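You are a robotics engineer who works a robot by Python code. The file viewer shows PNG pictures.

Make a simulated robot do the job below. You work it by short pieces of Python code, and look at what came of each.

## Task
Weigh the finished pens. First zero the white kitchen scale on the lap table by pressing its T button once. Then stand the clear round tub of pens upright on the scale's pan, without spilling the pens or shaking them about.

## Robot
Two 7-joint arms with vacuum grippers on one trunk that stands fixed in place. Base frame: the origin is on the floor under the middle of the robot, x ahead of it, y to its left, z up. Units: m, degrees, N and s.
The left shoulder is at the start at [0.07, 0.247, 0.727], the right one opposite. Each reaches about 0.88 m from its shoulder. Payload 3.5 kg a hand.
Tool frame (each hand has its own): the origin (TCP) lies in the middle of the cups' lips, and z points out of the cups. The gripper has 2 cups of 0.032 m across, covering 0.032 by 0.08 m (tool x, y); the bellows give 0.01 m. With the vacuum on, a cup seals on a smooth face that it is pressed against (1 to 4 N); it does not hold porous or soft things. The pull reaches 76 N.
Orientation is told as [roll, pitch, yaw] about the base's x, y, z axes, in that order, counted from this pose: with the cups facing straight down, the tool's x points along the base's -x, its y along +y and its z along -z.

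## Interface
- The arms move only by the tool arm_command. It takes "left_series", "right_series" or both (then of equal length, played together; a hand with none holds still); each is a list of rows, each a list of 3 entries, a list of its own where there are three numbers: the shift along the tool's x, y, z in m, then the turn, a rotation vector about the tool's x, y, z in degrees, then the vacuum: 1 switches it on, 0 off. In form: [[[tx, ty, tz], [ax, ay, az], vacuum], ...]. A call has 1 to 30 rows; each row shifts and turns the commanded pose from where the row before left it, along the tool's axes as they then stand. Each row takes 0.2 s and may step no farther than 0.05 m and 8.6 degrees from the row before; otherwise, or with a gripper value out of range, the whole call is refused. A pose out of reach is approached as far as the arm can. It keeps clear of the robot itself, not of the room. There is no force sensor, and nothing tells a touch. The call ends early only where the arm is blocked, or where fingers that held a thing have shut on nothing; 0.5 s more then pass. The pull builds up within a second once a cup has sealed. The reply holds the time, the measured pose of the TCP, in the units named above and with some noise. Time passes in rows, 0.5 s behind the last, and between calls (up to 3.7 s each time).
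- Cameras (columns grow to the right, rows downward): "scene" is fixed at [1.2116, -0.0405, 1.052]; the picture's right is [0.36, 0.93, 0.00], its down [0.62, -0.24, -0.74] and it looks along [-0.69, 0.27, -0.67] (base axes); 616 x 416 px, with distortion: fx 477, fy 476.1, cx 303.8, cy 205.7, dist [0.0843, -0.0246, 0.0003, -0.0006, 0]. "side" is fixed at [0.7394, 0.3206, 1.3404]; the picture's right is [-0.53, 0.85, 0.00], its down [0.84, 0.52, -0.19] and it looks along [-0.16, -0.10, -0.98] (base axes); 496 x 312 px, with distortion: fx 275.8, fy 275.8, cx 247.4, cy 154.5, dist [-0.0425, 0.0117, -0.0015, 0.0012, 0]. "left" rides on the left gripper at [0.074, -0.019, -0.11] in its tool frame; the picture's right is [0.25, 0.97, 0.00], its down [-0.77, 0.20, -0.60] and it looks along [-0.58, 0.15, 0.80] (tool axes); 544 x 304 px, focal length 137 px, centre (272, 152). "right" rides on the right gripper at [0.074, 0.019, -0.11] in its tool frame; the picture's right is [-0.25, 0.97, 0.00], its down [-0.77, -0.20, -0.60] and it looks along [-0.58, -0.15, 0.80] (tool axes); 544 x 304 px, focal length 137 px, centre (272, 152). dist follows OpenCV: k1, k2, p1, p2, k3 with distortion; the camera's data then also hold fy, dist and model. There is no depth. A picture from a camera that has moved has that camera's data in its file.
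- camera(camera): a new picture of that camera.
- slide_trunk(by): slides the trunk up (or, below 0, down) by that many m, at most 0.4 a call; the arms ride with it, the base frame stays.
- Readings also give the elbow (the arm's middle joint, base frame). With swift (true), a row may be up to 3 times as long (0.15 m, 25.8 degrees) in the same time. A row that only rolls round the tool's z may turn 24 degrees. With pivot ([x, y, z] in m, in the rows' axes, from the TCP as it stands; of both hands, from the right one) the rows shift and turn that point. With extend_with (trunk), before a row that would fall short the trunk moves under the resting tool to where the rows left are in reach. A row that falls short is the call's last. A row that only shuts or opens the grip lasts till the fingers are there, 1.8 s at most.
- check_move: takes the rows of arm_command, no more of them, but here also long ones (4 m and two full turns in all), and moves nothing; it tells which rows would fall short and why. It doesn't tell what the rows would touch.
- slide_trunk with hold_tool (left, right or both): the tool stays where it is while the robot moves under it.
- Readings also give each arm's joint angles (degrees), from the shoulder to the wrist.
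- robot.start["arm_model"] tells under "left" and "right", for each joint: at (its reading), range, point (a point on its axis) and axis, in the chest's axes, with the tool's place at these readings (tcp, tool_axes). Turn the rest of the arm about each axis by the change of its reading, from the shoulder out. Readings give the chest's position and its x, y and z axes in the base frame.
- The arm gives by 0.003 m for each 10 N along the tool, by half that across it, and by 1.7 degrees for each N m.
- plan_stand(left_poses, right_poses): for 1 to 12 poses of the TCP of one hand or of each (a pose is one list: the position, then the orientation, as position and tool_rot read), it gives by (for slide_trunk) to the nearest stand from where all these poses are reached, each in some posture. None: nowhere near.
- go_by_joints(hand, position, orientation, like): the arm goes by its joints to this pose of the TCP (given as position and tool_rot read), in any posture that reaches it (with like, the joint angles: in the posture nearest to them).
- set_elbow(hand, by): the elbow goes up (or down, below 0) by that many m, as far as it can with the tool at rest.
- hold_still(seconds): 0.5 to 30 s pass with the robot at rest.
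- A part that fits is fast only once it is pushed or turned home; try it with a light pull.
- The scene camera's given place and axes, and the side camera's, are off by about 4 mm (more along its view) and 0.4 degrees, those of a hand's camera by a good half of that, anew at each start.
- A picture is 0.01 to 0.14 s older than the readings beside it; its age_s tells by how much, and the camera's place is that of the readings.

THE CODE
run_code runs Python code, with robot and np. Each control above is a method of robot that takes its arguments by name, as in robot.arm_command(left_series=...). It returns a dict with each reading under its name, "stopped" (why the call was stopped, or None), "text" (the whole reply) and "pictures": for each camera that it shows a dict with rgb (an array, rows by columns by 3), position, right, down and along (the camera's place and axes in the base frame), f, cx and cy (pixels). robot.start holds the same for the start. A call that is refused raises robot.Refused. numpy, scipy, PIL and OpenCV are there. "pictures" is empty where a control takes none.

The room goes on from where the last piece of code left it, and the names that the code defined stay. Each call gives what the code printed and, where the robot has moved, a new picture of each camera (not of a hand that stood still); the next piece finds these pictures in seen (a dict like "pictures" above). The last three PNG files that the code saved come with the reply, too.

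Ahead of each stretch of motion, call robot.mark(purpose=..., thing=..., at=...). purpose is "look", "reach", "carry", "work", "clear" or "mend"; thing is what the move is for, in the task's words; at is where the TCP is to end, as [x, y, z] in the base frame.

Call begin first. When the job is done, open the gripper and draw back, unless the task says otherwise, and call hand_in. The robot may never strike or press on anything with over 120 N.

Request:
begin()

```text
The code runs in /workdir/runs/start0.
time_s: 0.0
left_position: [0.4383, 0.377, 0.6317]
left_tool_rot: [0.0, 0.0, 0.0]
left_joint angles: [160.5, 6.9, -18.1, 120.2, 0.3, -39.2, -19.5]
left_elbow: [0.2198, 0.2985, 1.0487]
right_position: [0.6123, -0.1702, 0.6047]
right_tool_rot: [0.0, 0.0, 0.0]
right_joint angles: [136.9, -2.7, 11.1, 85.2, 9.1, -51.5, 2.8]
right_elbow: [0.3363, -0.2243, 0.9662]
trunk travel left (down, up): [-0.223, 0.617]
chest position: [0.0006, 0.0003, 0.7364]
chest axes: [[1.0, 0.0, -0.0002], [0.0, 1.0, -0.0001], [0.0002, 0.0001, 1.0]]
at 0 s; pictures: scene, right, left, side
```

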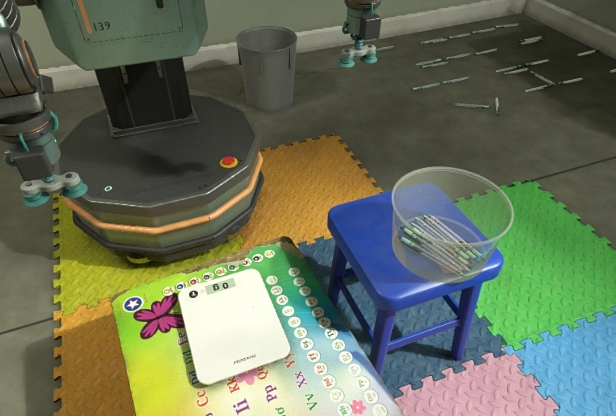

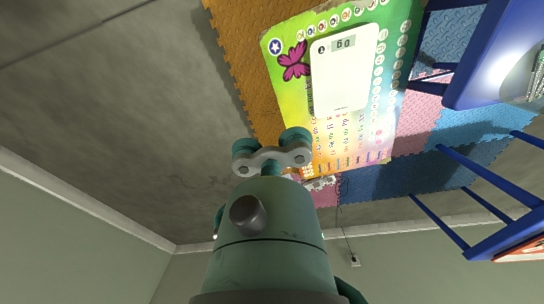

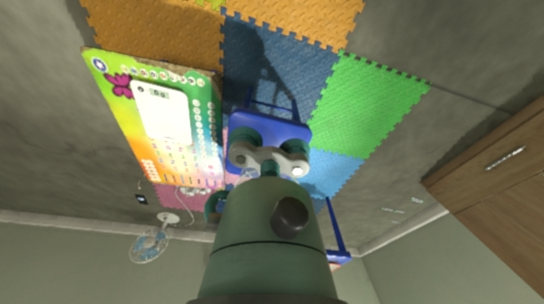

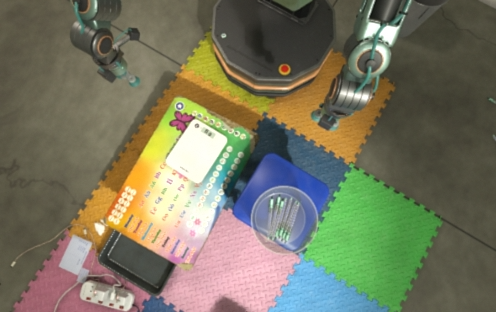

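```python
import cv2, json
from PIL import Image
S=robot.start
print(S.keys())
print(S['text'])
for k,p in S['pictures'].items():
    print(k,{a:(b if a!='rgb' else b.shape) for a,b in p.items()})
print(json.dumps(S['arm_model'],default=lambda o:o.tolist()))
def crop(p,x0,y0,x1,y1,s,name,grid=True):
    im=p['rgb'] if isinstance(p,dict) else p
    c=cv2.resize(np.ascontiguousarray(im[y0:y1,x0:x1]),None,fx=s,fy=s,interpolation=cv2.INTER_CUBIC)
    c=np.clip(c,0,255).astype(np.uint8)
    if grid:
        for x in range((x0//10+1)*10,x1,10):
            X=int((x-x0+.5)*s); cv2.line(c,(X,0),(X,6),(255,0,0),1)
            if x%20==0: cv2.putText(c,str(x),(X-12,18),0,.4,(255,0,0),1)
        for y in range((y0//10+1)*10,y1,10):
            Y=int((y-y0+.5)*s); cv2.line(c,(0,Y),(6,Y),(255,0,0),1)
            if y%20==0: cv2.putText(c,str(y),(8,Y+4),0,.4,(255,0,0),1)
    Image.fromarray(c).save(name)
    return c
P=S['pictures']
crop(P['scene'],320,150,530,330,5,'a.png')
crop(P['scene'],160,250,310,400,6,'b.png')
crop(P['side'],150,100,340,270,5,'c.png')
```

```text
dict_keys(['stopped', 'text', 'time_s', 'left_position', 'left_tool_rot', 'left_joint angles', 'left_elbow', 'right_position', 'right_tool_rot', 'right_joint angles', 'right_elbow', 'trunk travel left (down, up)', 'chest position', 'chest axes', 'pictures', 'arm_model'])
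time_s: 0.0
left_position: [0.4383, 0.377, 0.6317]
left_tool_rot: [0.0, 0.0, 0.0]
left_joint angles: [160.5, 6.9, -18.1, 120.2, 0.3, -39.2, -19.5]
left_elbow: [0.2198, 0.2985, 1.0487]
right_position: [0.6123, -0.1702, 0.6047]
right_tool_rot: [0.0, 0.0, 0.0]
right_joint angles: [136.9, -2.7, 11.1, 85.2, 9.1, -51.5, 2.8]
right_elbow: [0.3363, -0.2243, 0.9662]
trunk travel left (down, up): [-0.223, 0.617]
chest position: [0.0006, 0.0003, 0.7364]
chest axes: [[1.0, 0.0, -0.0002], [0.0, 1.0, -0.0001], [0.0002, 0.0001, 1.0]]
scene {'position': array([ 1.2116, -0.0405,  1.052 ]), 'right': array([0.3643, 0.9313, 0.    ]), 'down': array([ 0.6219, -0.2433, -0.7443]), 'along': array([-0.6932,  0.2712, -0.6678]), 'f': 477.0, 'cx': 303.8, 'cy': 205.7, 'fy': 476.1, 'dist': array([ 0.0843, -0.0246,  0.0003, -0.0006,  0.    ]), 'model': 'radial', 'age_s': 0.094, 'rgb': (416, 616, 3)}
right {'position': array([ 0.5361, -0.1487,  0.7148]), 'right': array([ 0.2527,  0.9676, -0.0011]), 'down': array([ 0.7707, -0.2007,  0.6048]), 'along': array([ 0.5849, -0.1537, -0.7964]), 'f': 137.3, 'cx': 272.0, 'cy': 152.0, 'age_s': 0.098, 'rgb': (304, 544, 3)}
left {'position': array([0.3639, 0.357 , 0.7414]), 'right': array([-2.517e-01,  9.678e-01,  8.000e-04]), 'down': array([0.7724, 0.2004, 0.6027]), 'along': array([ 0.5831,  0.1524, -0.798 ]), 'f': 137.3, 'cx': 272.0, 'cy': 152.0, 'age_s': 0.103, 'rgb': (304, 544, 3)}
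side {'position': array([0.7394, 0.3206, 1.3404]), 'right': array([-0.5264,  0.8502,  0.    ]), 'down': array([ 0.8353,  0.5172, -0.1866]), 'along': array([-0.1586, -0.0982, -0.9824]), 'f': 275.8, 'cx': 247.4, 'cy': 154.5, 'fy': 275.8, 'dist': array([-0.0425,  0.0117, -0.0015,  0.0012,  0.    ]), 'model': 'radial', 'age_s': 0.077, 'rgb': (312, 496, 3)}
{"left": {"at": [160.55, 6.88, -18.09, 120.21, 0.29, -39.2, -19.49], "range": [[-66.0, 170.0], [-23.0, 147.0], [-147.0, 147.0], [2.0, 144.0], [-84.0, 84.0], [-115.0, 115.0], [-172.0, 172.0]], "point": [[0.0699, 0.1741, -0.0101], [0.0699, 0.2467, -0.0101], [0.1053, 0.2595, 0.0902], [0.2154, 0.299, 0.3134], [0.3912, 0.3598, 0.1347], [0.4375, 0.3762, 0.0745], [0.4375, 0.3762, 0.0195]], "axis": [[0.0, -1.0, -0.0001], [-0.943, 0.0, 0.3329], [-0.3305, -0.1197, -0.9362], [-0.3306, 0.9438, -0.0039], [0.7304, 0.2585, 0.6322], [0.3336, -0.9427, 0.0], [-0.0002, 0.0, 1.0]], "slides": [false, false, false, false, false, false, false], "tcp": [0.4375, 0.3762, -0.1155], "tool_axes": [[-1.0, 0.0, -0.0002], [0.0, 1.0, 0.0], [0.0002, 0.0, -1.0]]}, "right": {"at": [136.85, -2.71, 11.15, 85.24, 9.09, -51.49, 2.85], "range": [[-66.0, 170.0], [-23.0, 147.0], [-147.0, 147.0], [2.0, 144.0], [-84.0, 84.0], [-115.0, 115.0], [-172.0, 172.0]], "point": [[0.0699, -0.1743, -0.0101], [0.0699, -0.2468, -0.0101], [0.1431, -0.2417, 0.068], [0.3359, -0.2239, 0.2292], [0.5509, -0.1727, 0.0961], [0.6116, -0.1696, 0.0478], [0.6116, -0.1696, -0.0072]], "axis": [[0.0, -1.0, -0.0001], [0.7297, 0.0, -0.6837], [0.683, 0.0472, 0.7289], [-0.1727, 0.98, 0.0984], [-0.6218, -0.031, -0.7826], [0.0499, -0.9988, -0.0001], [0.0002, 0.0001, -1.0]], "slides": [false, false, false, false, false, false, false], "tcp": [0.6116, -0.1696, -0.1422], "tool_axes": [[-1.0, -0.0003, -0.0002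], [-0.0003, 1.0, 0.0001], [0.0002, 0.0001, -1.0]]}}
at 0 s; pictures: a.png, b.png, c.png
```

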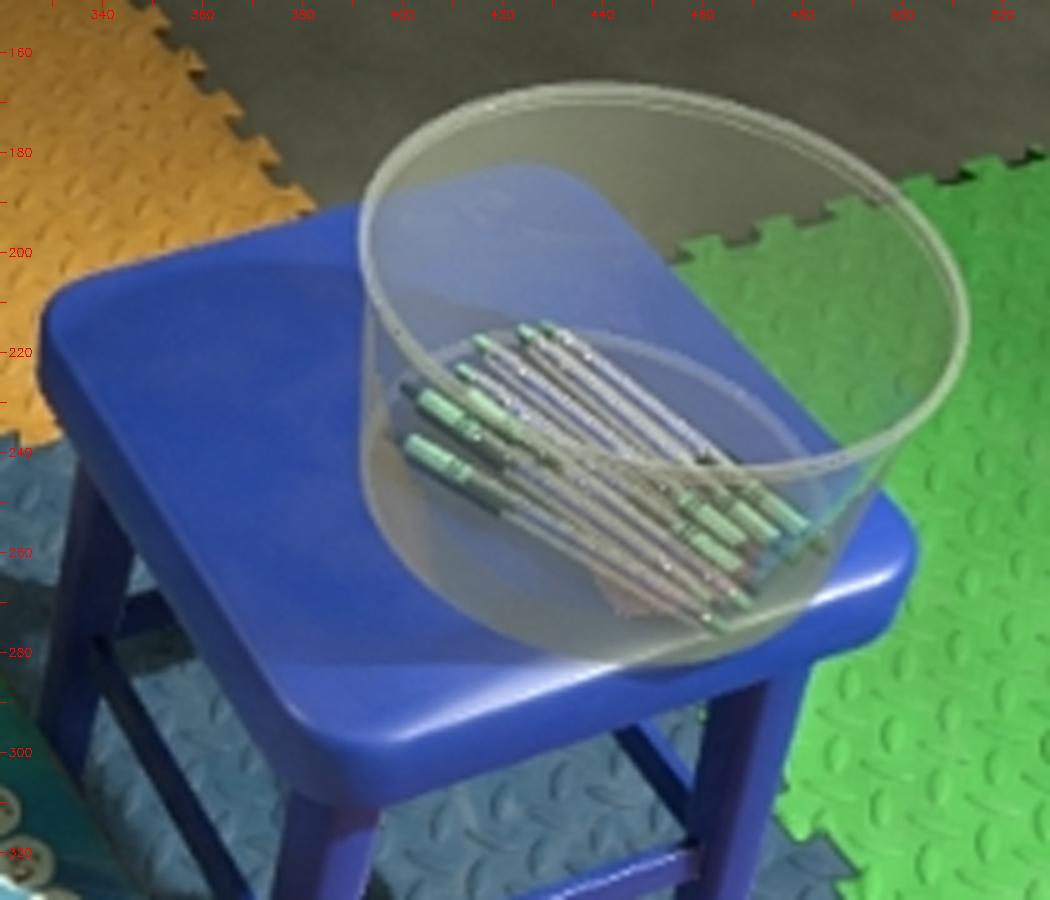

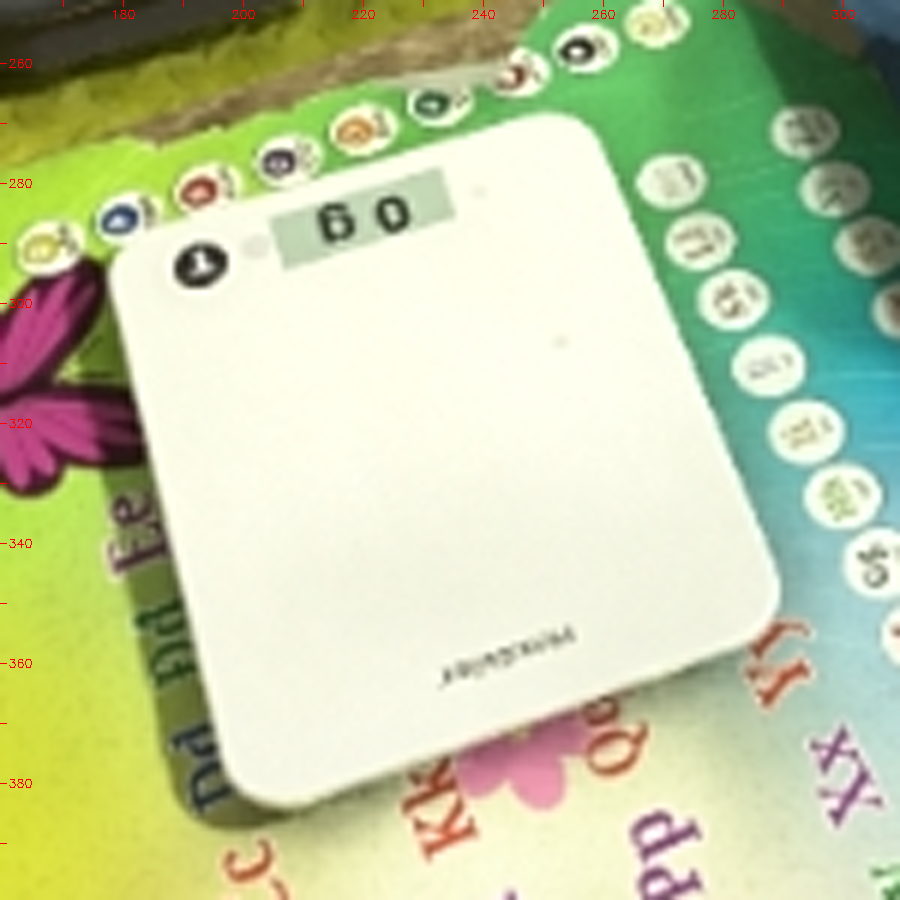

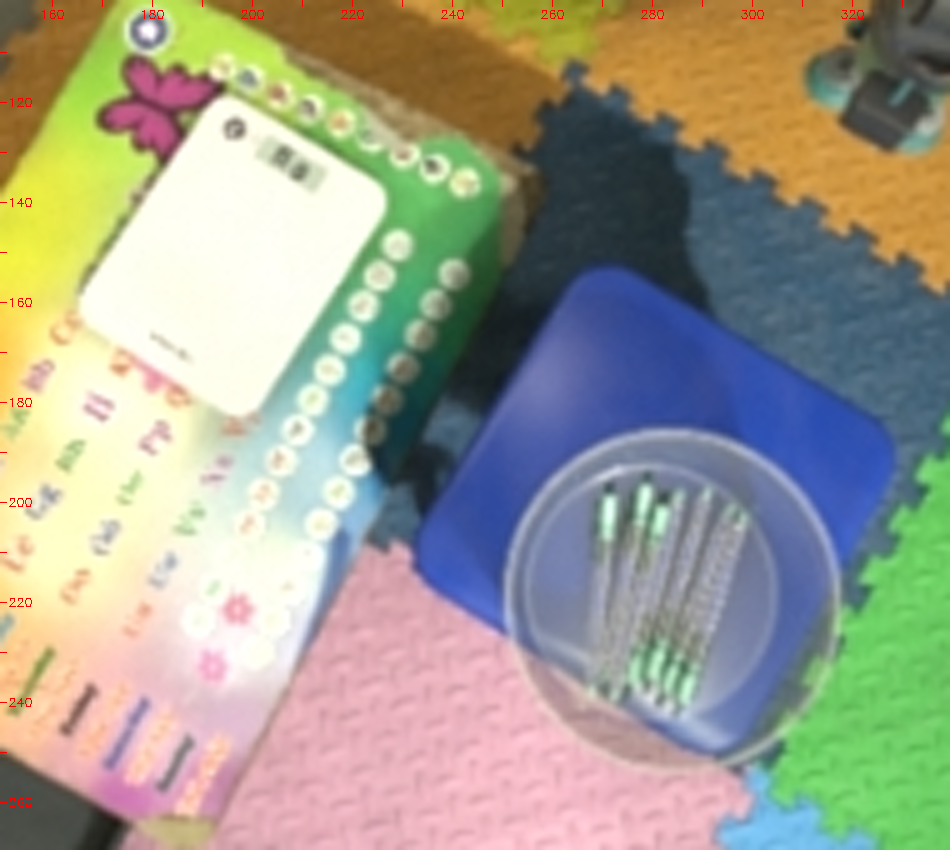

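```python
from scipy.optimize import least_squares
from scipy.spatial.transform import Rotation as Rot
def Kd(p):
    K=np.array([[p['f'],0,p['cx']],[0,p.get('fy',p['f']),p['cy']],[0,0,1.]])
    d=np.array(p.get('dist',np.zeros(5)),float)
    return K,d
def Rc(p):
    R=np.array([p['right'],p['down'],p['along']],float)
    u,s,vt=np.linalg.svd(R); return u@vt
def ray(p,uv):
    K,d=Kd(p)
    n=cv2.undistortPoints(np.array([[uv]],float),K,d)[0,0]
    v=Rc(p).T@np.array([n[0],n[1],1.]); return np.array(p['position'],float),v/np.linalg.norm(v)
def proj(p,X):
    X=np.atleast_2d(np.array(X,float)); K,d=Kd(p)
    c=(X-p['position'])@Rc(p).T
    uv,_=cv2.projectPoints(c,np.zeros(3),np.zeros(3),K,d); return uv[:,0,:]
def onz(p,uv,z):
    o,v=ray(p,uv); return o+v*(z-o[2])/v[2]
def tri(obs):
    A=np.zeros((3,3));b=np.zeros(3)
    for p,uv in obs:
        o,v=ray(p,uv); M=np.eye(3)-np.outer(v,v); A+=M;b+=M@o
    X=np.linalg.solve(A,b)
    r=least_squares(lambda X:np.concatenate([proj(p,X)[0]-uv for p,uv in obs]),X)
    return r.x,r.fun.round(2)
np.set_printoptions(precision=4,suppress=True,linewidth=160)
def uc(x,y,x0,y0,s): return (x0+x/s-.5,y0+y/s-.5)
print(tri([(P['scene'],uc(201,265,160,250,6)),(P['side'],uc(234,129,150,100,5))]))
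crop(P['right'],270,0,410,130,7,'a.png')
crop(P['left'],100,50,220,160,8,'b.png')
crop(P['right'],420,0,544,130,7,'c.png')
```

```text
(array([ 0.5716, -0.0281,  0.2747]), array([ 0.56,  0.2 , -0.59, -1.03]))
at 0 s; pictures: a.png, b.png, c.png
```

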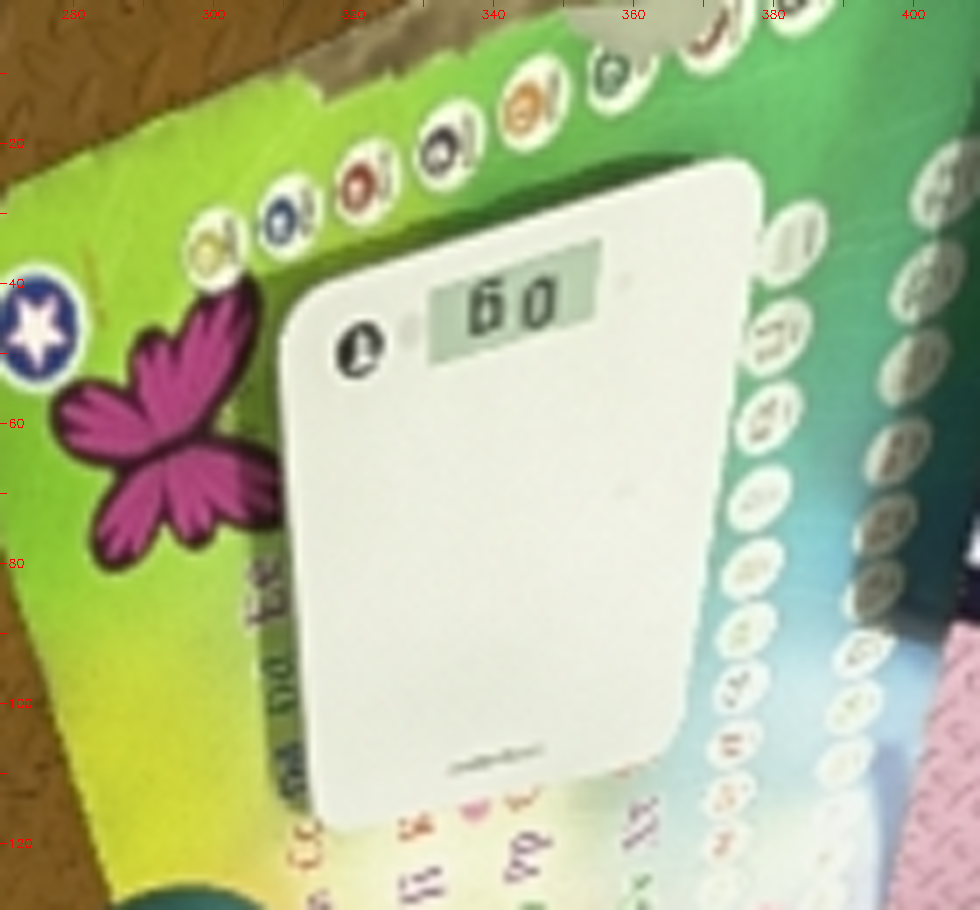

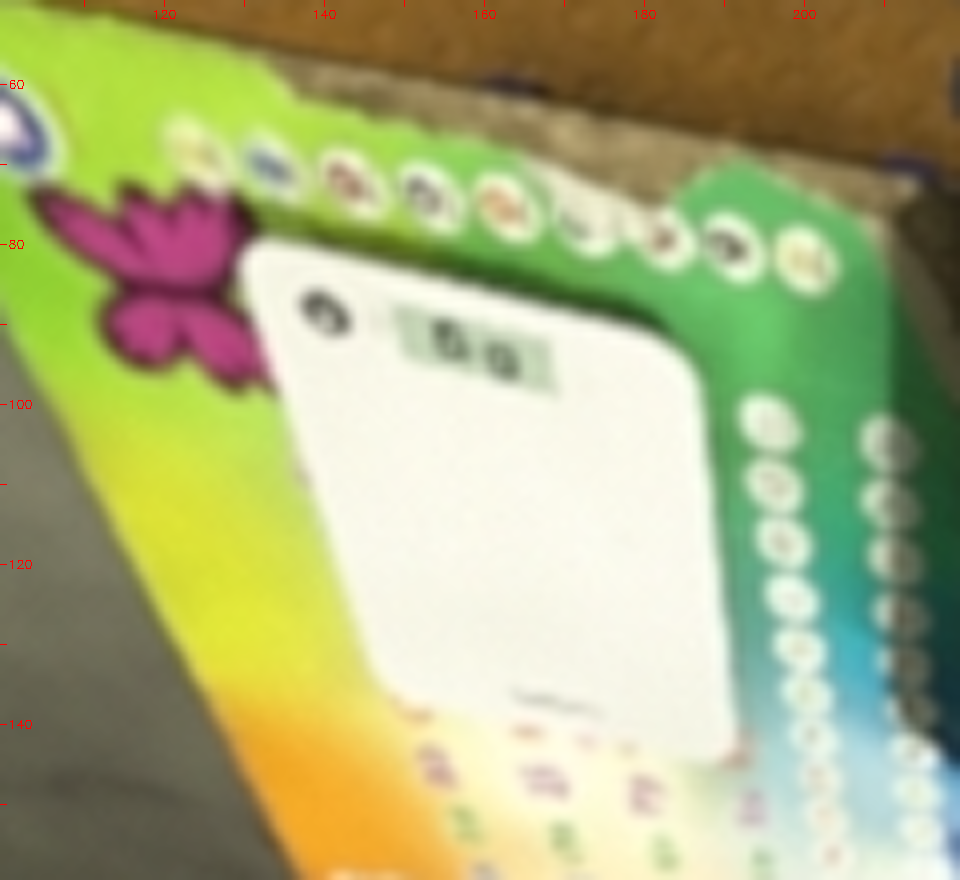

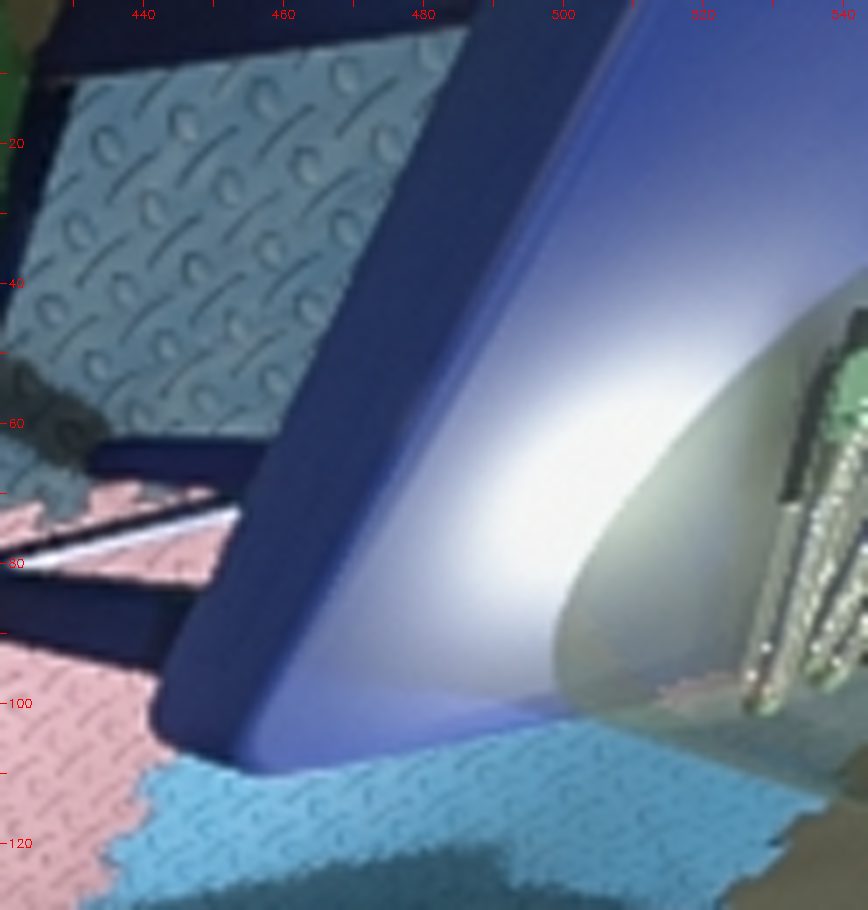

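```python
sc=lambda x,y:uc(x,y,160,250,6); sd=lambda x,y:uc(x,y,150,100,5); rt=lambda x,y:uc(x,y,270,0,7); lf=lambda x,y:uc(x,y,100,50,8)
pts={
'T':dict(scene=sc(201,265),side=sd(234,129),right=rt(360,349),left=lf(326,313)),
'd0':dict(scene=sc(392,214),side=sd(299,171),right=rt(539,303),left=lf(502,361)),
'dg':dict(scene=sc(337,222),side=sd(281,156),right=rt(486,305),left=lf(451,341)),
'c1':dict(scene=sc(50,248),side=sd(223,67),right=rt(215,249),left=lf(195,152)),
'c2':dict(scene=sc(128,218),side=sd(251,80),right=rt(289,216),left=lf(275,168)),
'c3':dict(scene=sc(207,188),side=sd(281,94),right=rt(367,181),left=lf(352,183)),
'c4':dict(scene=sc(286,159),side=sd(311,109),right=rt(446,144),left=lf(430,195)),
'c5':dict(scene=sc(363,129),side=sd(342,123),right=rt(531,103),left=lf(507,208)),
'c8':dict(scene=sc(585,48),side=sd(434,168),left=lf(734,248)),
'c9':dict(scene=sc(657,21),side=sd(465,183),left=lf(806,261)),
'e1':dict(scene=sc(671,181),side=sd(397,245),right=rt(793,243),left=lf(770,428)),
'e2':dict(scene=sc(700,241),side=sd(379,275),right=rt(779,336),left=lf(775,486)),
'e3':dict(scene=sc(733,299),side=sd(362,306),right=rt(770,417),left=lf(789,545)),
'e4':dict(scene=sc(768,366),side=sd(345,338),right=rt(760,498),left=lf(805,600)),
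'e5':dict(scene=sc(806,432),side=sd(329,370),right=rt(752,567),left=lf(820,650)),
'e6':dict(scene=sc(842,496),side=sd(314,401),right=rt(747,628),left=lf(834,695)),
'f1':dict(scene=sc(805,132),side=sd(454,274),left=lf(889,444)),
'f2':dict(scene=sc(835,189),side=sd(436,305),right=rt(928,280),left=lf(890,506)),
'f3':dict(scene=sc(869,246),side=sd(420,336),right=rt(914,368),left=lf(896,563)),
'logo':dict(scene=sc(508,657),side=sd(171,347),right=rt(497,760),left=lf(556,703)),
}
cams=['scene','side','right','left']
def adj(p,d):
    q=dict(p); R=Rc(p)@Rot.from_rotvec(d[3:]).as_matrix().T
    q['position']=np.array(p['position'])+d[:3]; q['right'],q['down'],q['along']=R; return q
names=list(pts)
X0=np.array([tri([(P[c],uv) for c,uv in pts[n].items()])[0] for n in names])
for n,x in zip(names,X0): print(n,x)
sig={'scene':(.004,.4),'side':(.004,.4),'right':(.0022,.25),'left':(.0022,.25)}
def res(v):
    D=v[:24].reshape(4,6);X=v[24:].reshape(-1,3);r=[]
    Q={c:adj(P[c],D[i]) for i,c in enumerate(cams)}
    for n,x in zip(names,X):
        for c,uv in pts[n].items(): r+=list((proj(Q[c],x)[0]-uv)/.3)
    for i,c in enumerate(cams): r+=list(D[i,:3]/sig[c][0])+list(D[i,3:]/np.radians(sig[c][1]))
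    zt=np.array([x[2] for n,x in zip(names,X) if n[0] in 'cef']); r+=list((zt-zt.mean())/.0005)
    return np.array(r)
r=least_squares(res,np.r_[np.zeros(24),X0.ravel()])
D=r.x[:24].reshape(4,6);X=r.x[24:].reshape(-1,3)
print(D[:,:3],np.degrees(D[:,3:]),np.sqrt(np.mean(r.fun**2)))
cov=np.linalg.inv(r.jac.T@r.jac); print(np.sqrt(np.diag(cov))[24:27])
for n,x in zip(names,X): print(n,x)
Q={c:adj(P[c],D[i]) for i,c in enumerate(cams)}
```

```text
T [ 0.5703 -0.0271  0.2702]
d0 [0.5728 0.0368 0.27  ]
dg [0.5691 0.0185 0.2699]
c1 [ 0.5278 -0.073   0.2509]
c2 [ 0.5256 -0.0456  0.2513]
c3 [ 0.5233 -0.0177  0.252 ]
c4 [0.5205 0.0103 0.2515]
c5 [0.5175 0.0387 0.2518]
c8 [0.5084 0.1253 0.2532]
c9 [0.506  0.1538 0.2543]
e1 [0.5803 0.1334 0.2525]
e2 [0.6083 0.1343 0.252 ]
e3 [0.6358 0.137  0.2516]
e4 [0.6649 0.1397 0.2498]
e5 [0.6927 0.1431 0.248 ]
e6 [0.7191 0.1462 0.2469]
f1 [0.5746 0.1861 0.2527]
f2 [0.6046 0.1854 0.2518]
f3 [0.6325 0.1877 0.2523]
logo [0.7446 0.0283 0.2677]
[[-0.0028  0.0035 -0.0023]
 [ 0.0009  0.0021  0.0027]
 [ 0.0001 -0.0015  0.0018]
 [ 0.0005 -0.0002 -0.0019]] [[-0.1613 -0.4643 -0.0749]
 [-0.0852 -0.0204  0.0748]
 [ 0.0237 -0.1758  0.0592]
 [ 0.0071 -0.3723 -0.1928]] 0.86629800853472
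[0.0019 0.0019 0.0034]
T [ 0.5731 -0.027   0.2658]
d0 [0.5756 0.0375 0.2656]
dg [0.5719 0.019  0.2655]
c1 [ 0.5303 -0.073   0.2466]
c2 [ 0.528  -0.0455  0.2467]
c3 [ 0.5255 -0.0175  0.2469]
c4 [0.5228 0.0107 0.2468]
c5 [0.5196 0.0393 0.2468]
c8 [0.5122 0.1252 0.247 ]
c9 [0.5095 0.1538 0.2471]
e1 [0.583  0.1348 0.2472]
e2 [0.6114 0.1356 0.2471]
e3 [0.6393 0.1382 0.247 ]
e4 [0.6689 0.1407 0.2466]
e5 [0.6973 0.1438 0.2462]
e6 [0.7239 0.1468 0.246 ]
f1 [0.5789 0.1863 0.2469]
f2 [0.6075 0.1871 0.2471]
f3 [0.6357 0.1894 0.2473]
logo [0.749  0.0288 0.2651]
at 0 s; pictures: none, as the robot has not moved
```

```python
sa=lambda x,y:uc(x,y,320,150,5)
rim={'scene':[sa(*a) for a in [(366,240),(385,180),(430,135),(490,105),(600,88),(700,100),(800,138),(900,208),(950,275),(962,325),(945,390),(890,440),(830,462),(750,471),(650,466),(520,428),(440,375),(390,318)]],
     'side':[sd(*a) for a in [(507,600),(525,525),(570,467),(670,432),(740,445),(800,490),(835,555),(842,610),(825,680),(780,738),(680,772),(600,753),(530,685)]]}
bot={'scene':[sa(*a) for a in [(365,490),(400,560),(480,622),(560,652),(650,665),(740,654),(810,615)]],
     'right':[uc(*a,420,0,7) for a in [(860,268),(780,332),(700,415),(620,510),(570,590),(553,655),(570,710)]]}
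bin_={'scene':[sa(*a) for a in [(600,334),(680,357),(750,400),(800,450),(828,500),(450,350)]],
      'side':[sd(*a) for a in [(640,466),(590,480),(550,513),(526,570),(530,630),(776,600),(765,540),(720,487),(765,650),(730,695)]]}
def fitc(obs,z=None):
    def f(v):
        zz=v[3] if z is None else z
        return [np.linalg.norm(onz(Q[c],uv,zz)[:2]-v[:2])-v[2] for c in obs for uv in obs[c]]
    r=least_squares(f,[.7,.45,.1,.4]); return r.x,np.abs(r.fun).max()
print('rim',fitc(rim));print('bot',fitc(bot));print('inner',fitc(bin_))
# top views
def topview(p,z,x0,x1,y0,y1,res=.0005):
    xs=np.arange(x1,x0,-res);ys=np.arange(y1,y0,-res)
    G=np.stack(np.meshgrid(xs,ys,indexing='ij'),-1); G=np.concatenate([G,np.full(G.shape[:2]+(1,),z)],-1)
    uv=proj(p,G.reshape(-1,3)).reshape(len(xs),len(ys),2).astype(np.float32)
    im=cv2.remap(p['rgb'],uv[...,0],uv[...,1],cv2.INTER_CUBIC)
    for x in np.arange(np.ceil(x0/.05)*.05,x1,.05):
        i=int((x1-x)/res); cv2.line(im,(0,i),(im.shape[1],i),(255,0,0),1); cv2.putText(im,'%.2f'%x,(0,i-2),0,.4,(255,0,0))
    for y in np.arange(np.ceil(y0/.05)*.05,y1,.05):
        j=int((y1-y)/res); cv2.line(im,(j,0),(j,im.shape[0]),(255,0,0),1); cv2.putText(im,'%.2f'%y,(j+2,12),0,.4,(255,0,0))
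    return im
Image.fromarray(np.hstack([topview(Q[c],.2655,.5,.82,-.1,.16) for c in ['scene','right']])).save('a.png')
zs=fitc(bot)[0][3]
Image.fromarray(np.hstack([topview(Q[c],zs,.45,.9,.2,.65,.001) for c in ['scene','side','right']])).save('b.png')
crop(P['scene'],0,90,110,220,7,'c.png')
```

```text
rim (array([0.7128, 0.4385, 0.102 , 0.4774]), np.float64(0.002145412032219046))
bot (array([0.7139, 0.4383, 0.0909, 0.3657]), np.float64(0.0018491849060484344))
inner (array([0.7142, 0.4364, 0.0878, 0.3635]), np.float64(0.000851801637334379))
at 0 s; pictures: a.png, b.png, c.png
```

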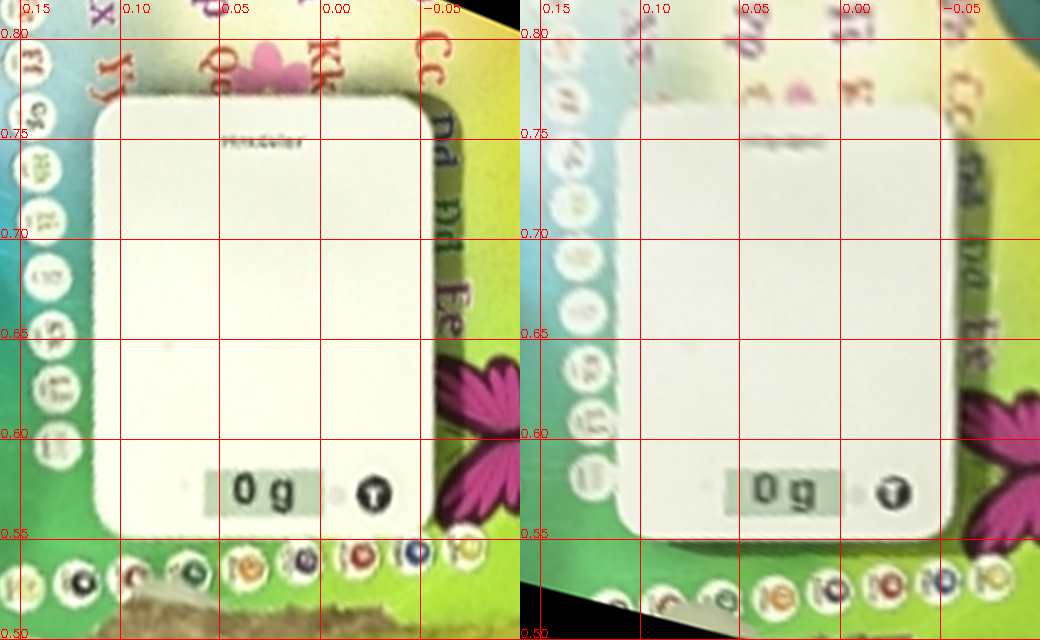

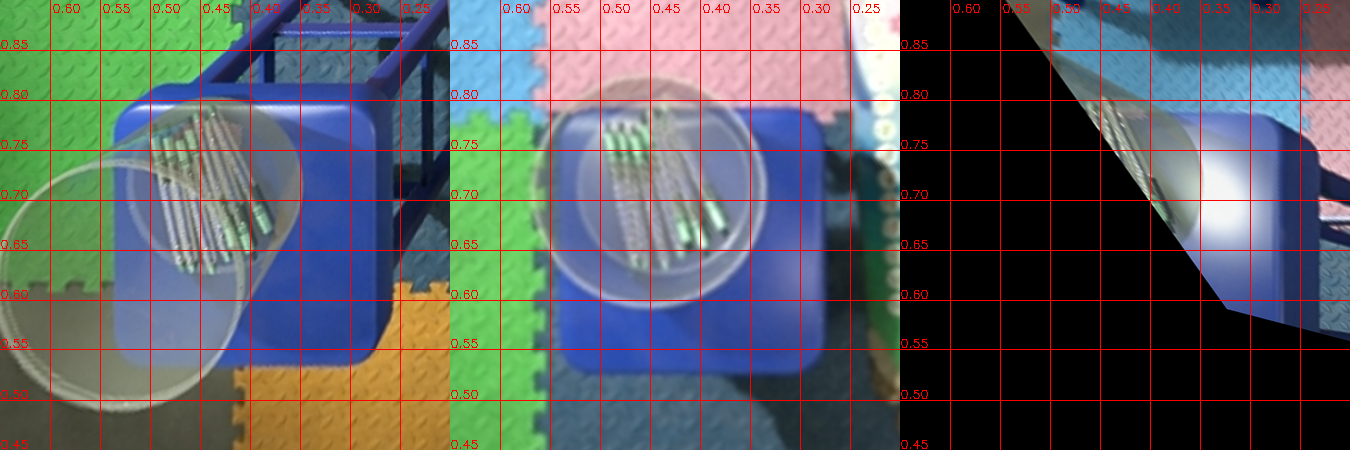

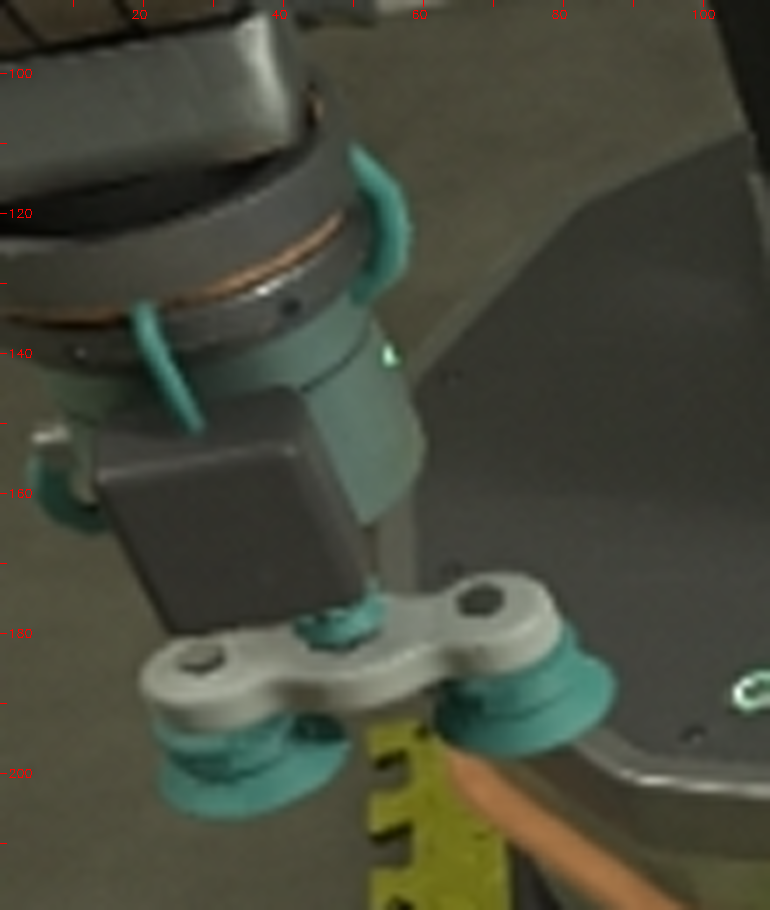

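```python
AM=S['arm_model']
def fk(h,q,chest):
    m=AM[h]; T=np.eye(4); Ps=[]
    for i in range(7):
        a=np.array(m['axis'][i]);a/=np.linalg.norm(a);p=np.array(m['point'][i])
        Ps.append(T[:3,:3]@p+T[:3,3]+chest)
        R=Rot.from_rotvec(a*np.radians(q[i]-m['at'][i])).as_matrix()
        M=np.eye(4);M[:3,:3]=R;M[:3,3]=p-R@p; T=T@M
    return T[:3,:3]@m['tcp']+T[:3,3]+chest, T[:3,:3]@np.array(m['tool_axes']).T, np.array(Ps)
R0=np.diag([-1.,1,-1])
def rpy2R(r): return Rot.from_euler('xyz',r,degrees=True).as_matrix()@R0
def R2rpy(R): return Rot.from_matrix(R@R0.T).as_euler('xyz',degrees=True)
def ik(h,p,R,chest,q0):
    rg=np.array(AM[h]['range']); q0=np.clip(q0,rg[:,0]+.1,rg[:,1]-.1)
    def f(q):
        a,b,_=fk(h,q,chest)
        return np.r_[(a-p)*1000,Rot.from_matrix(b@R.T).as_rotvec()*200,(q-q0)*.003]
    r=least_squares(f,q0,bounds=(rg[:,0],rg[:,1])); return r.x,np.linalg.norm(r.fun[:6])
TAP=5.0
def grip(h,Cb,ang,gap=0,hh=.063,rb=.090):
    n=np.array([np.cos(np.radians(ang)),np.sin(np.radians(ang)),0]);t=np.radians(TAP)
    z=-n*np.cos(t)+np.array([0,0,np.sin(t)]); up=n*np.sin(t)+np.array([0,0,np.cos(t)])
    y=up if h=='right' else -up
    R=np.column_stack([np.cross(y,z),y,z])
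    return np.array(Cb)+n*(rb+hh*np.tan(t))+[0,0,hh]-z*gap,R
Cb=np.array([.7135,.438,.362]); Cs=np.array([.684,.028,.2655])
ch=np.array([.0006,.0003,.7364-.22])
for h,angs in (('left',[115,118,121,125,130]),('right',[236,240,243,246,249])):
    for a in angs:
        p,R=grip(h,Cb,a); q,e=ik(h,p,R,ch,np.array(AM[h]['at']))
        ps=robot.plan_stand(**{h+'_poses':[list(p)+list(R2rpy(R))]})
        print(h,a,p,R2rpy(R).round(1),q.round(0),round(e,2),fk(h,q,ch)[2][[3,5]].round(3).tolist(),ps['text'])
for h,angs in (('left',[140,145,150]),('right',[262,268,274])):
    for a in angs:
        p,R=grip(h,Cs,a); q,e=ik(h,p,R,ch,np.array(AM[h]['at']))
        ps=robot.plan_stand(**{h+'_poses':[list(p)+list(R2rpy(R))]})
        print(h,a,p,R2rpy(R).round(1),q.round(0),round(e,2),fk(h,q,ch)[2][[3,5]].round(3).tolist(),ps['text'])
crop(P['side'],60,0,170,100,8,'a.png'); crop(P['side'],290,0,420,140,7,'b.png'); crop(P['scene'],320,0,400,80,10,'c.png')
```

```text
left 115 [0.6731 0.5246 0.425 ] [-95.   0.  25.] [  78.   45.  101.   10.    0. -101.   -7.] 1.69 [[0.34, 0.479, 0.456], [0.591, 0.695, 0.409]] by: None
left 118 [0.6687 0.5223 0.425 ] [-95.   0.  28.] [ 76.  55. 103.  30.  11. -88. -17.] 0.0 [[0.295, 0.523, 0.459], [0.58, 0.689, 0.408]] by: None
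left 121 [0.6643 0.5199 0.425 ] [-95.  -0.  31.] [ 71.  60. 106.  42.  -4. -79.  -4.] 0.0 [[0.265, 0.543, 0.448], [0.567, 0.682, 0.408]] by: None
left 125 [0.6587 0.5162 0.425 ] [-95.  -0.  35.] [ 70.  64.  99.  49. -26. -70.  12.] 0.0 [[0.245, 0.555, 0.447], [0.55, 0.671, 0.408]] by: -0.2
left 130 [0.6521 0.5112 0.425 ] [-95.   0.  40.] [ 79.  67.  75.  54. -48. -56.  27.] 0.0 [[0.236, 0.563, 0.467], [0.53, 0.656, 0.408]] by: -0.2
right 236 [0.6601 0.3588 0.425 ] [ 95.   0. -34.] [ 83. -23.  75.  41. -17.   9.   4.] 0.0 [[0.384, -0.079, 0.458], [0.554, 0.202, 0.408]] by: None
right 240 [0.6657 0.3553 0.425 ] [ 95.   0. -30.] [ 82. -23.  76.  37. -17.   2.   4.] 0.0 [[0.383, -0.079, 0.454], [0.571, 0.191, 0.408]] by: None
right 243 [0.6701 0.3529 0.425 ] [ 95.   0. -27.] [ 78. -23.  89.  34. -11.  -7.  -8.] 0.01 [[0.38, -0.078, 0.44], [0.584, 0.184, 0.408]] by: None
right 246 [0.6747 0.3507 0.425 ] [ 95.   0. -24.] [ 77. -23.  95.  32.  -6. -13. -15.] 2.84 [[0.379, -0.078, 0.437], [0.595, 0.176, 0.409]] by: None
right 249 [0.6793 0.3488 0.425 ] [ 95.   0. -21.] [ 77. -23.  96.  30.  -5. -17. -15.] 7.03 [[0.38, -0.078, 0.439], [0.605, 0.168, 0.411]] by: None
left 140 [0.6108 0.0894 0.3285] [-95.   0.  50.] [ 97.  29.  28. 107. -69.  28. -12.] 0.0 [[0.391, 0.408, 0.518], [0.466, 0.211, 0.312]] by: -0.1
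left 145 [0.6058 0.0828 0.3285] [-95.   0.  55.] [ 95.  27.  29. 109. -72.  36. -18.] 0.0 [[0.396, 0.397, 0.51], [0.451, 0.191, 0.312]] by: -0.1
left 150 [0.6013 0.0758 0.3285] [-95.  -0.  60.] [ 93.  25.  32. 111. -77.  42. -25.] 0.0 [[0.401, 0.385, 0.498], [0.437, 0.17, 0.312]] by: 0.0
right 262 [ 0.6707 -0.0666  0.3285] [95.  0. -8.] [ 79.  30.  65.  63. -43. -44.  11.] 0.0 [[0.386, -0.399, 0.429], [0.644, -0.254, 0.312]] by: -0.2
right 268 [ 0.6807 -0.0675  0.3285] [95.  0. -2.] [ 73.  27.  79.  55. -31. -59.   5.] 0.0 [[0.387, -0.382, 0.406], [0.674, -0.257, 0.312]] by: -0.2
right 274 [ 0.6907 -0.0673  0.3285] [95.  0.  4.] [ 72.  22.  89.  44. -15. -73.  -4.] 0.0 [[0.396, -0.35, 0.397], [0.704, -0.256, 0.312]] by: None
at 0 s; pictures: scene, side, a.png, b.png, c.png
```

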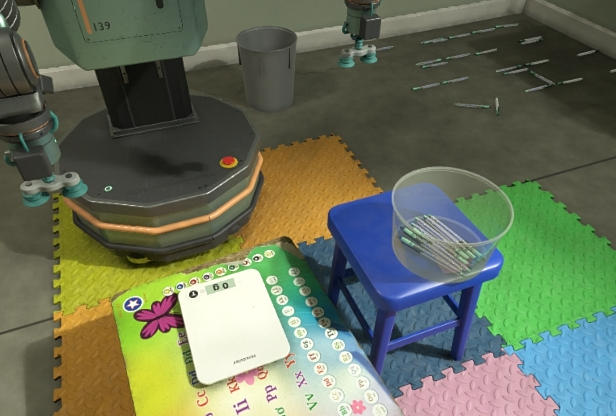

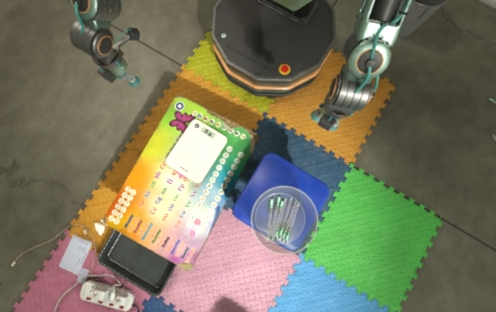

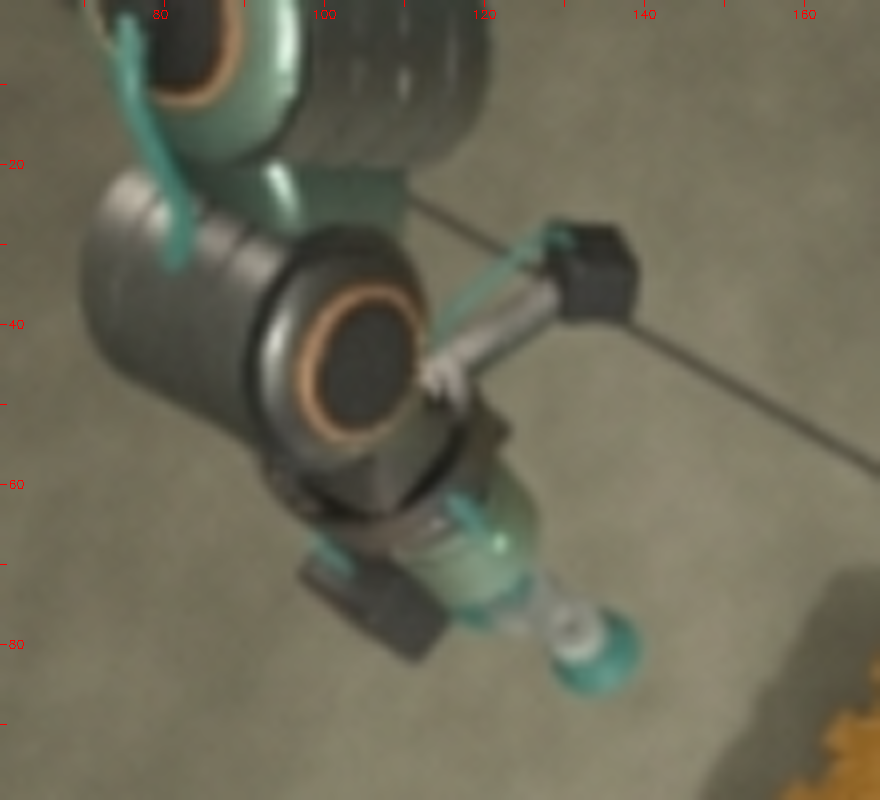

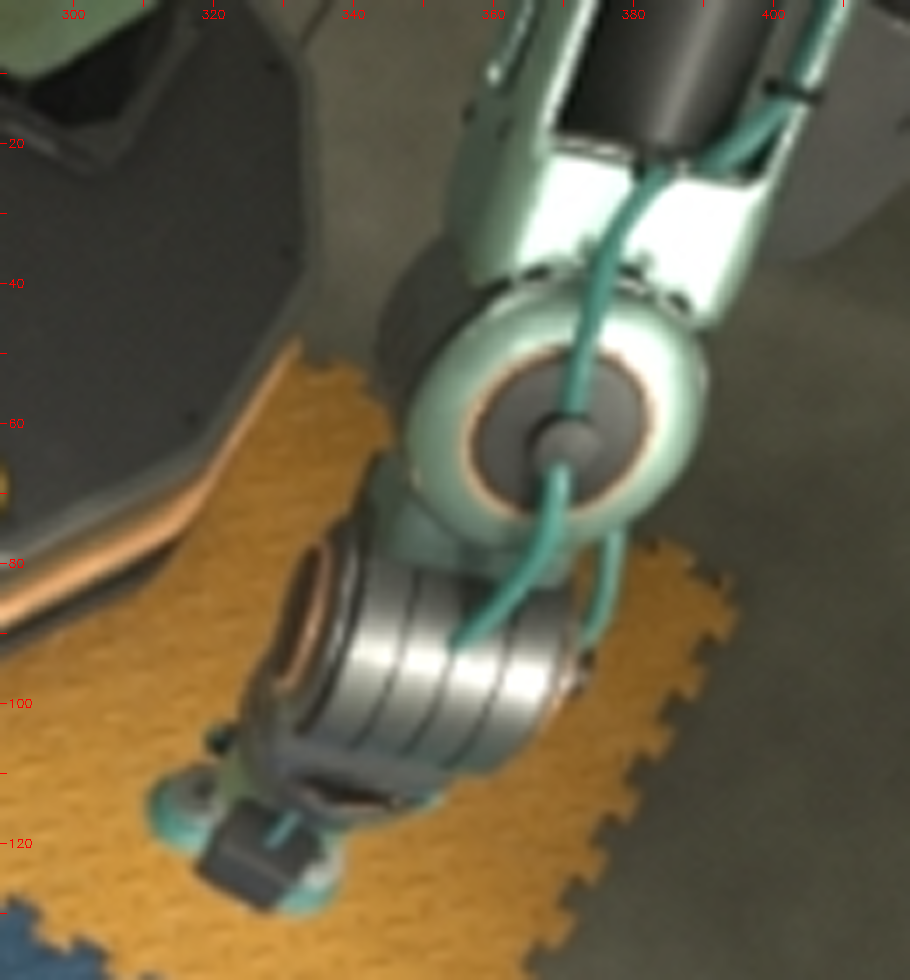

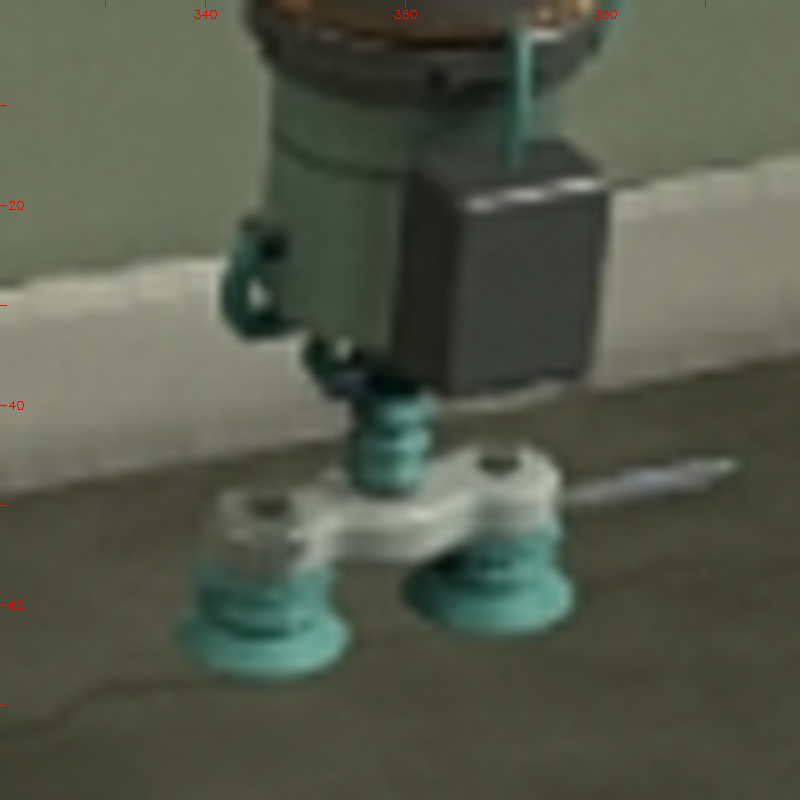

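```python
def rows_from(p,R,poses,vac=0):
    rows=[]
    for i,(p2,R2) in enumerate(poses):
        v=vac[i] if hasattr(vac,'__len__') else vac
        rows.append([(R.T@(p2-p)).tolist(),Rot.from_matrix(R.T@R2).as_rotvec(degrees=True).tolist(),int(v)]); p,R=p2,R2
    return rows
cur={h:(np.array(S[h+'_position']),rpy2R(S[h+'_tool_rot'])) for h in ('left','right')}
up=np.array([0,0,.22])
for h,angs in (('left',[114,116,118,120,123]),('right',[225,230,235,238,241,244])):
    for a in angs:
        ps=[grip(h,Cb+up,a,g) for g in (.03,0,-.008)]
        r=robot.check_move(**{h+'_series':rows_from(*cur[h],ps)})
        print(h,a,r['text'])
print(r.keys())
```

```text
left 114 left hand would fall short: row 1, 2, 3 (row 1: the arm would meet the robot's body; short by 0.024 m and 8.0 degrees; the last pose is in reach with the trunk moved by -0.1 m; with extend_with the robot looks for a place from which the rows are in reach)
left 116 left hand would fall short: row 1 (row 1: the arm would meet the robot's body; short by 0.011 m and 4.0 degrees; another posture of the arm reaches the last pose; with extend_with the robot looks for a place from which the rows are in reach)
left 118 every row is in reach
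left 120 every row is in reach
left 123 every row is in reach
right 225 right hand would fall short: row 2, 3 (row 2: joint 2 at its end (1 is at the shoulder); short by 0.01 m and 0.0 degrees; no clear posture reaches the last pose from here; with extend_with the robot looks for a place from which the rows are in reach)
right 230 right hand would fall short: row 3 (row 3: joint 2 at its end (1 is at the shoulder); short by 0.009 m and 0.0 degrees; no clear posture reaches the last pose from here; with extend_with the robot looks for a place from which the rows are in reach)
right 235 right hand would fall short: row 3 (row 3: joint 2 at its end (1 is at the shoulder); short by 0.005 m and 0.0 degrees; the last pose is in reach with the trunk moved by -0.05 m; with extend_with the robot looks for a place from which the rows are in reach)
right 238 right hand would fall short: row 3 (row 3: joint 2 at its end (1 is at the shoulder); short by 0.005 m and 0.0 degrees; the last pose is in reach with the trunk moved by -0.05 m; with extend_with the robot looks for a place from which the rows are in reach)
right 241 right hand would fall short: row 3 (row 3: joint 2 at its end (1 is at the shoulder); short by 0.006 m and 0.0 degrees; the last pose is in reach with the trunk moved by -0.05 m; with extend_with the robot looks for a place from which the rows are in reach)
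right 244 right hand would fall short: row 3 (row 3: joint 2 at its end (1 is at the shoulder); short by 0.008 m and 0.0 degrees; the last pose is in reach with the trunk moved by -0.1 m; with extend_with the robot looks for a place from which the rows are in reach)
dict_keys(['stopped', 'text', 'right hand would fall short', 'pictures'])
at 0 s; pictures: scene, side
```

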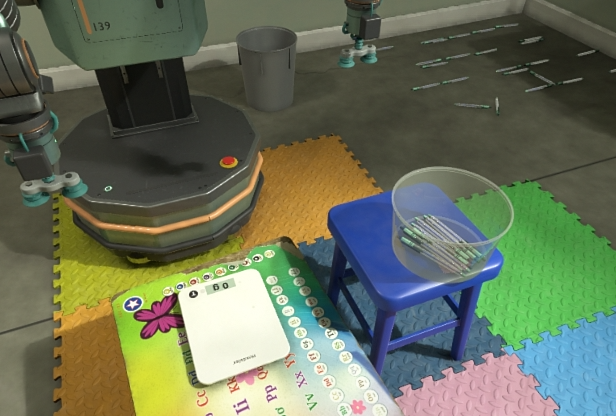

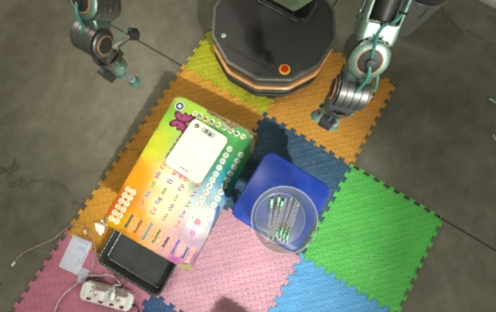

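```python
robot.mark(purpose="reach",thing="T button of the kitchen scale",at=[0.612,-0.170,0.383])
r=robot.slide_trunk(by=-0.222); print(r['text']); last=r
```

```text
time_s: 3.3
left_position: [0.4366, 0.3763, 0.4103]
left_tool_rot: [0.0, 0.0, 0.0]
left_joint angles: [160.7, 7.0, -18.0, 120.2, 0.5, -39.3, -19.6]
left_elbow: [0.2177, 0.3005, 0.8266]
right_position: [0.6119, -0.1696, 0.3826]
right_tool_rot: [0.0, 0.0, 0.0]
right_joint angles: [136.9, -2.7, 11.2, 85.2, 9.2, -51.6, 2.8]
right_elbow: [0.3336, -0.2241, 0.7464]
trunk travel left (down, up): [-0.001, 0.839]
chest position: [0.0005, -0.0001, 0.514]
chest axes: [[1.0, 0.0, -0.0002], [0.0, 1.0, -0.0001], [0.0002, 0.0001, 1.0]]
at 3 s; pictures: scene, right, left, side
```

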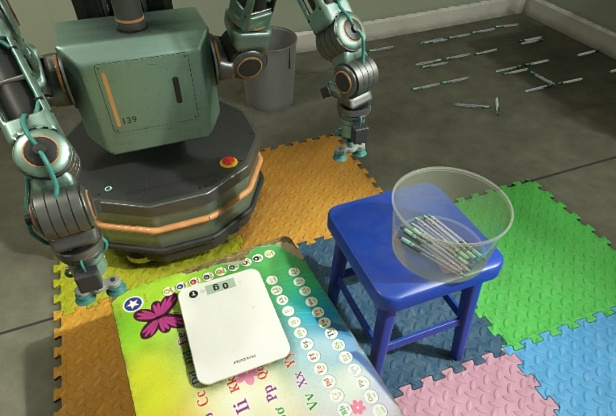

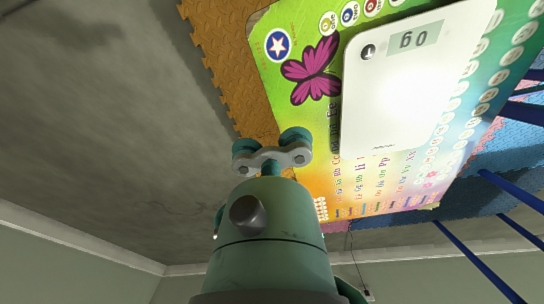

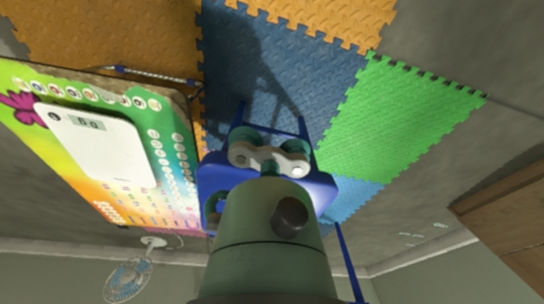

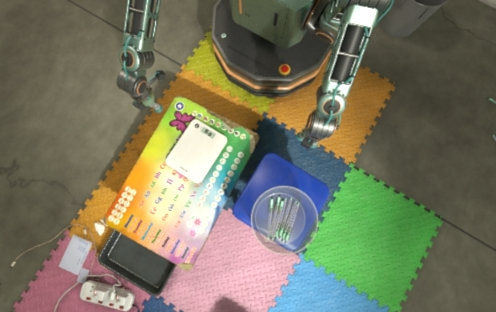

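```python
P1=dict(seen)
print(P1['right']['position'],P1['left']['position'])
crop(P1['right'],310,0,460,110,7,'a.png'); crop(P1['right'],350,35,390,70,20,'b.png')
q=adj(P1['right'],D[2]); print(proj(q,X[:7]))
crop(P1['scene'],10,180,150,320,6,'c.png')
```

```text
[ 0.5362 -0.1499  0.4928] [0.3653 0.3571 0.5204]
[[368.3924  51.0168]
 [421.8928  37.7109]
 [406.7198  38.7574]
 [328.037   22.7293]
 [350.1371  12.9689]
 [374.2512   2.1307]
 [400.0904  -9.6882]]
at 3 s; pictures: a.png, b.png, c.png
```

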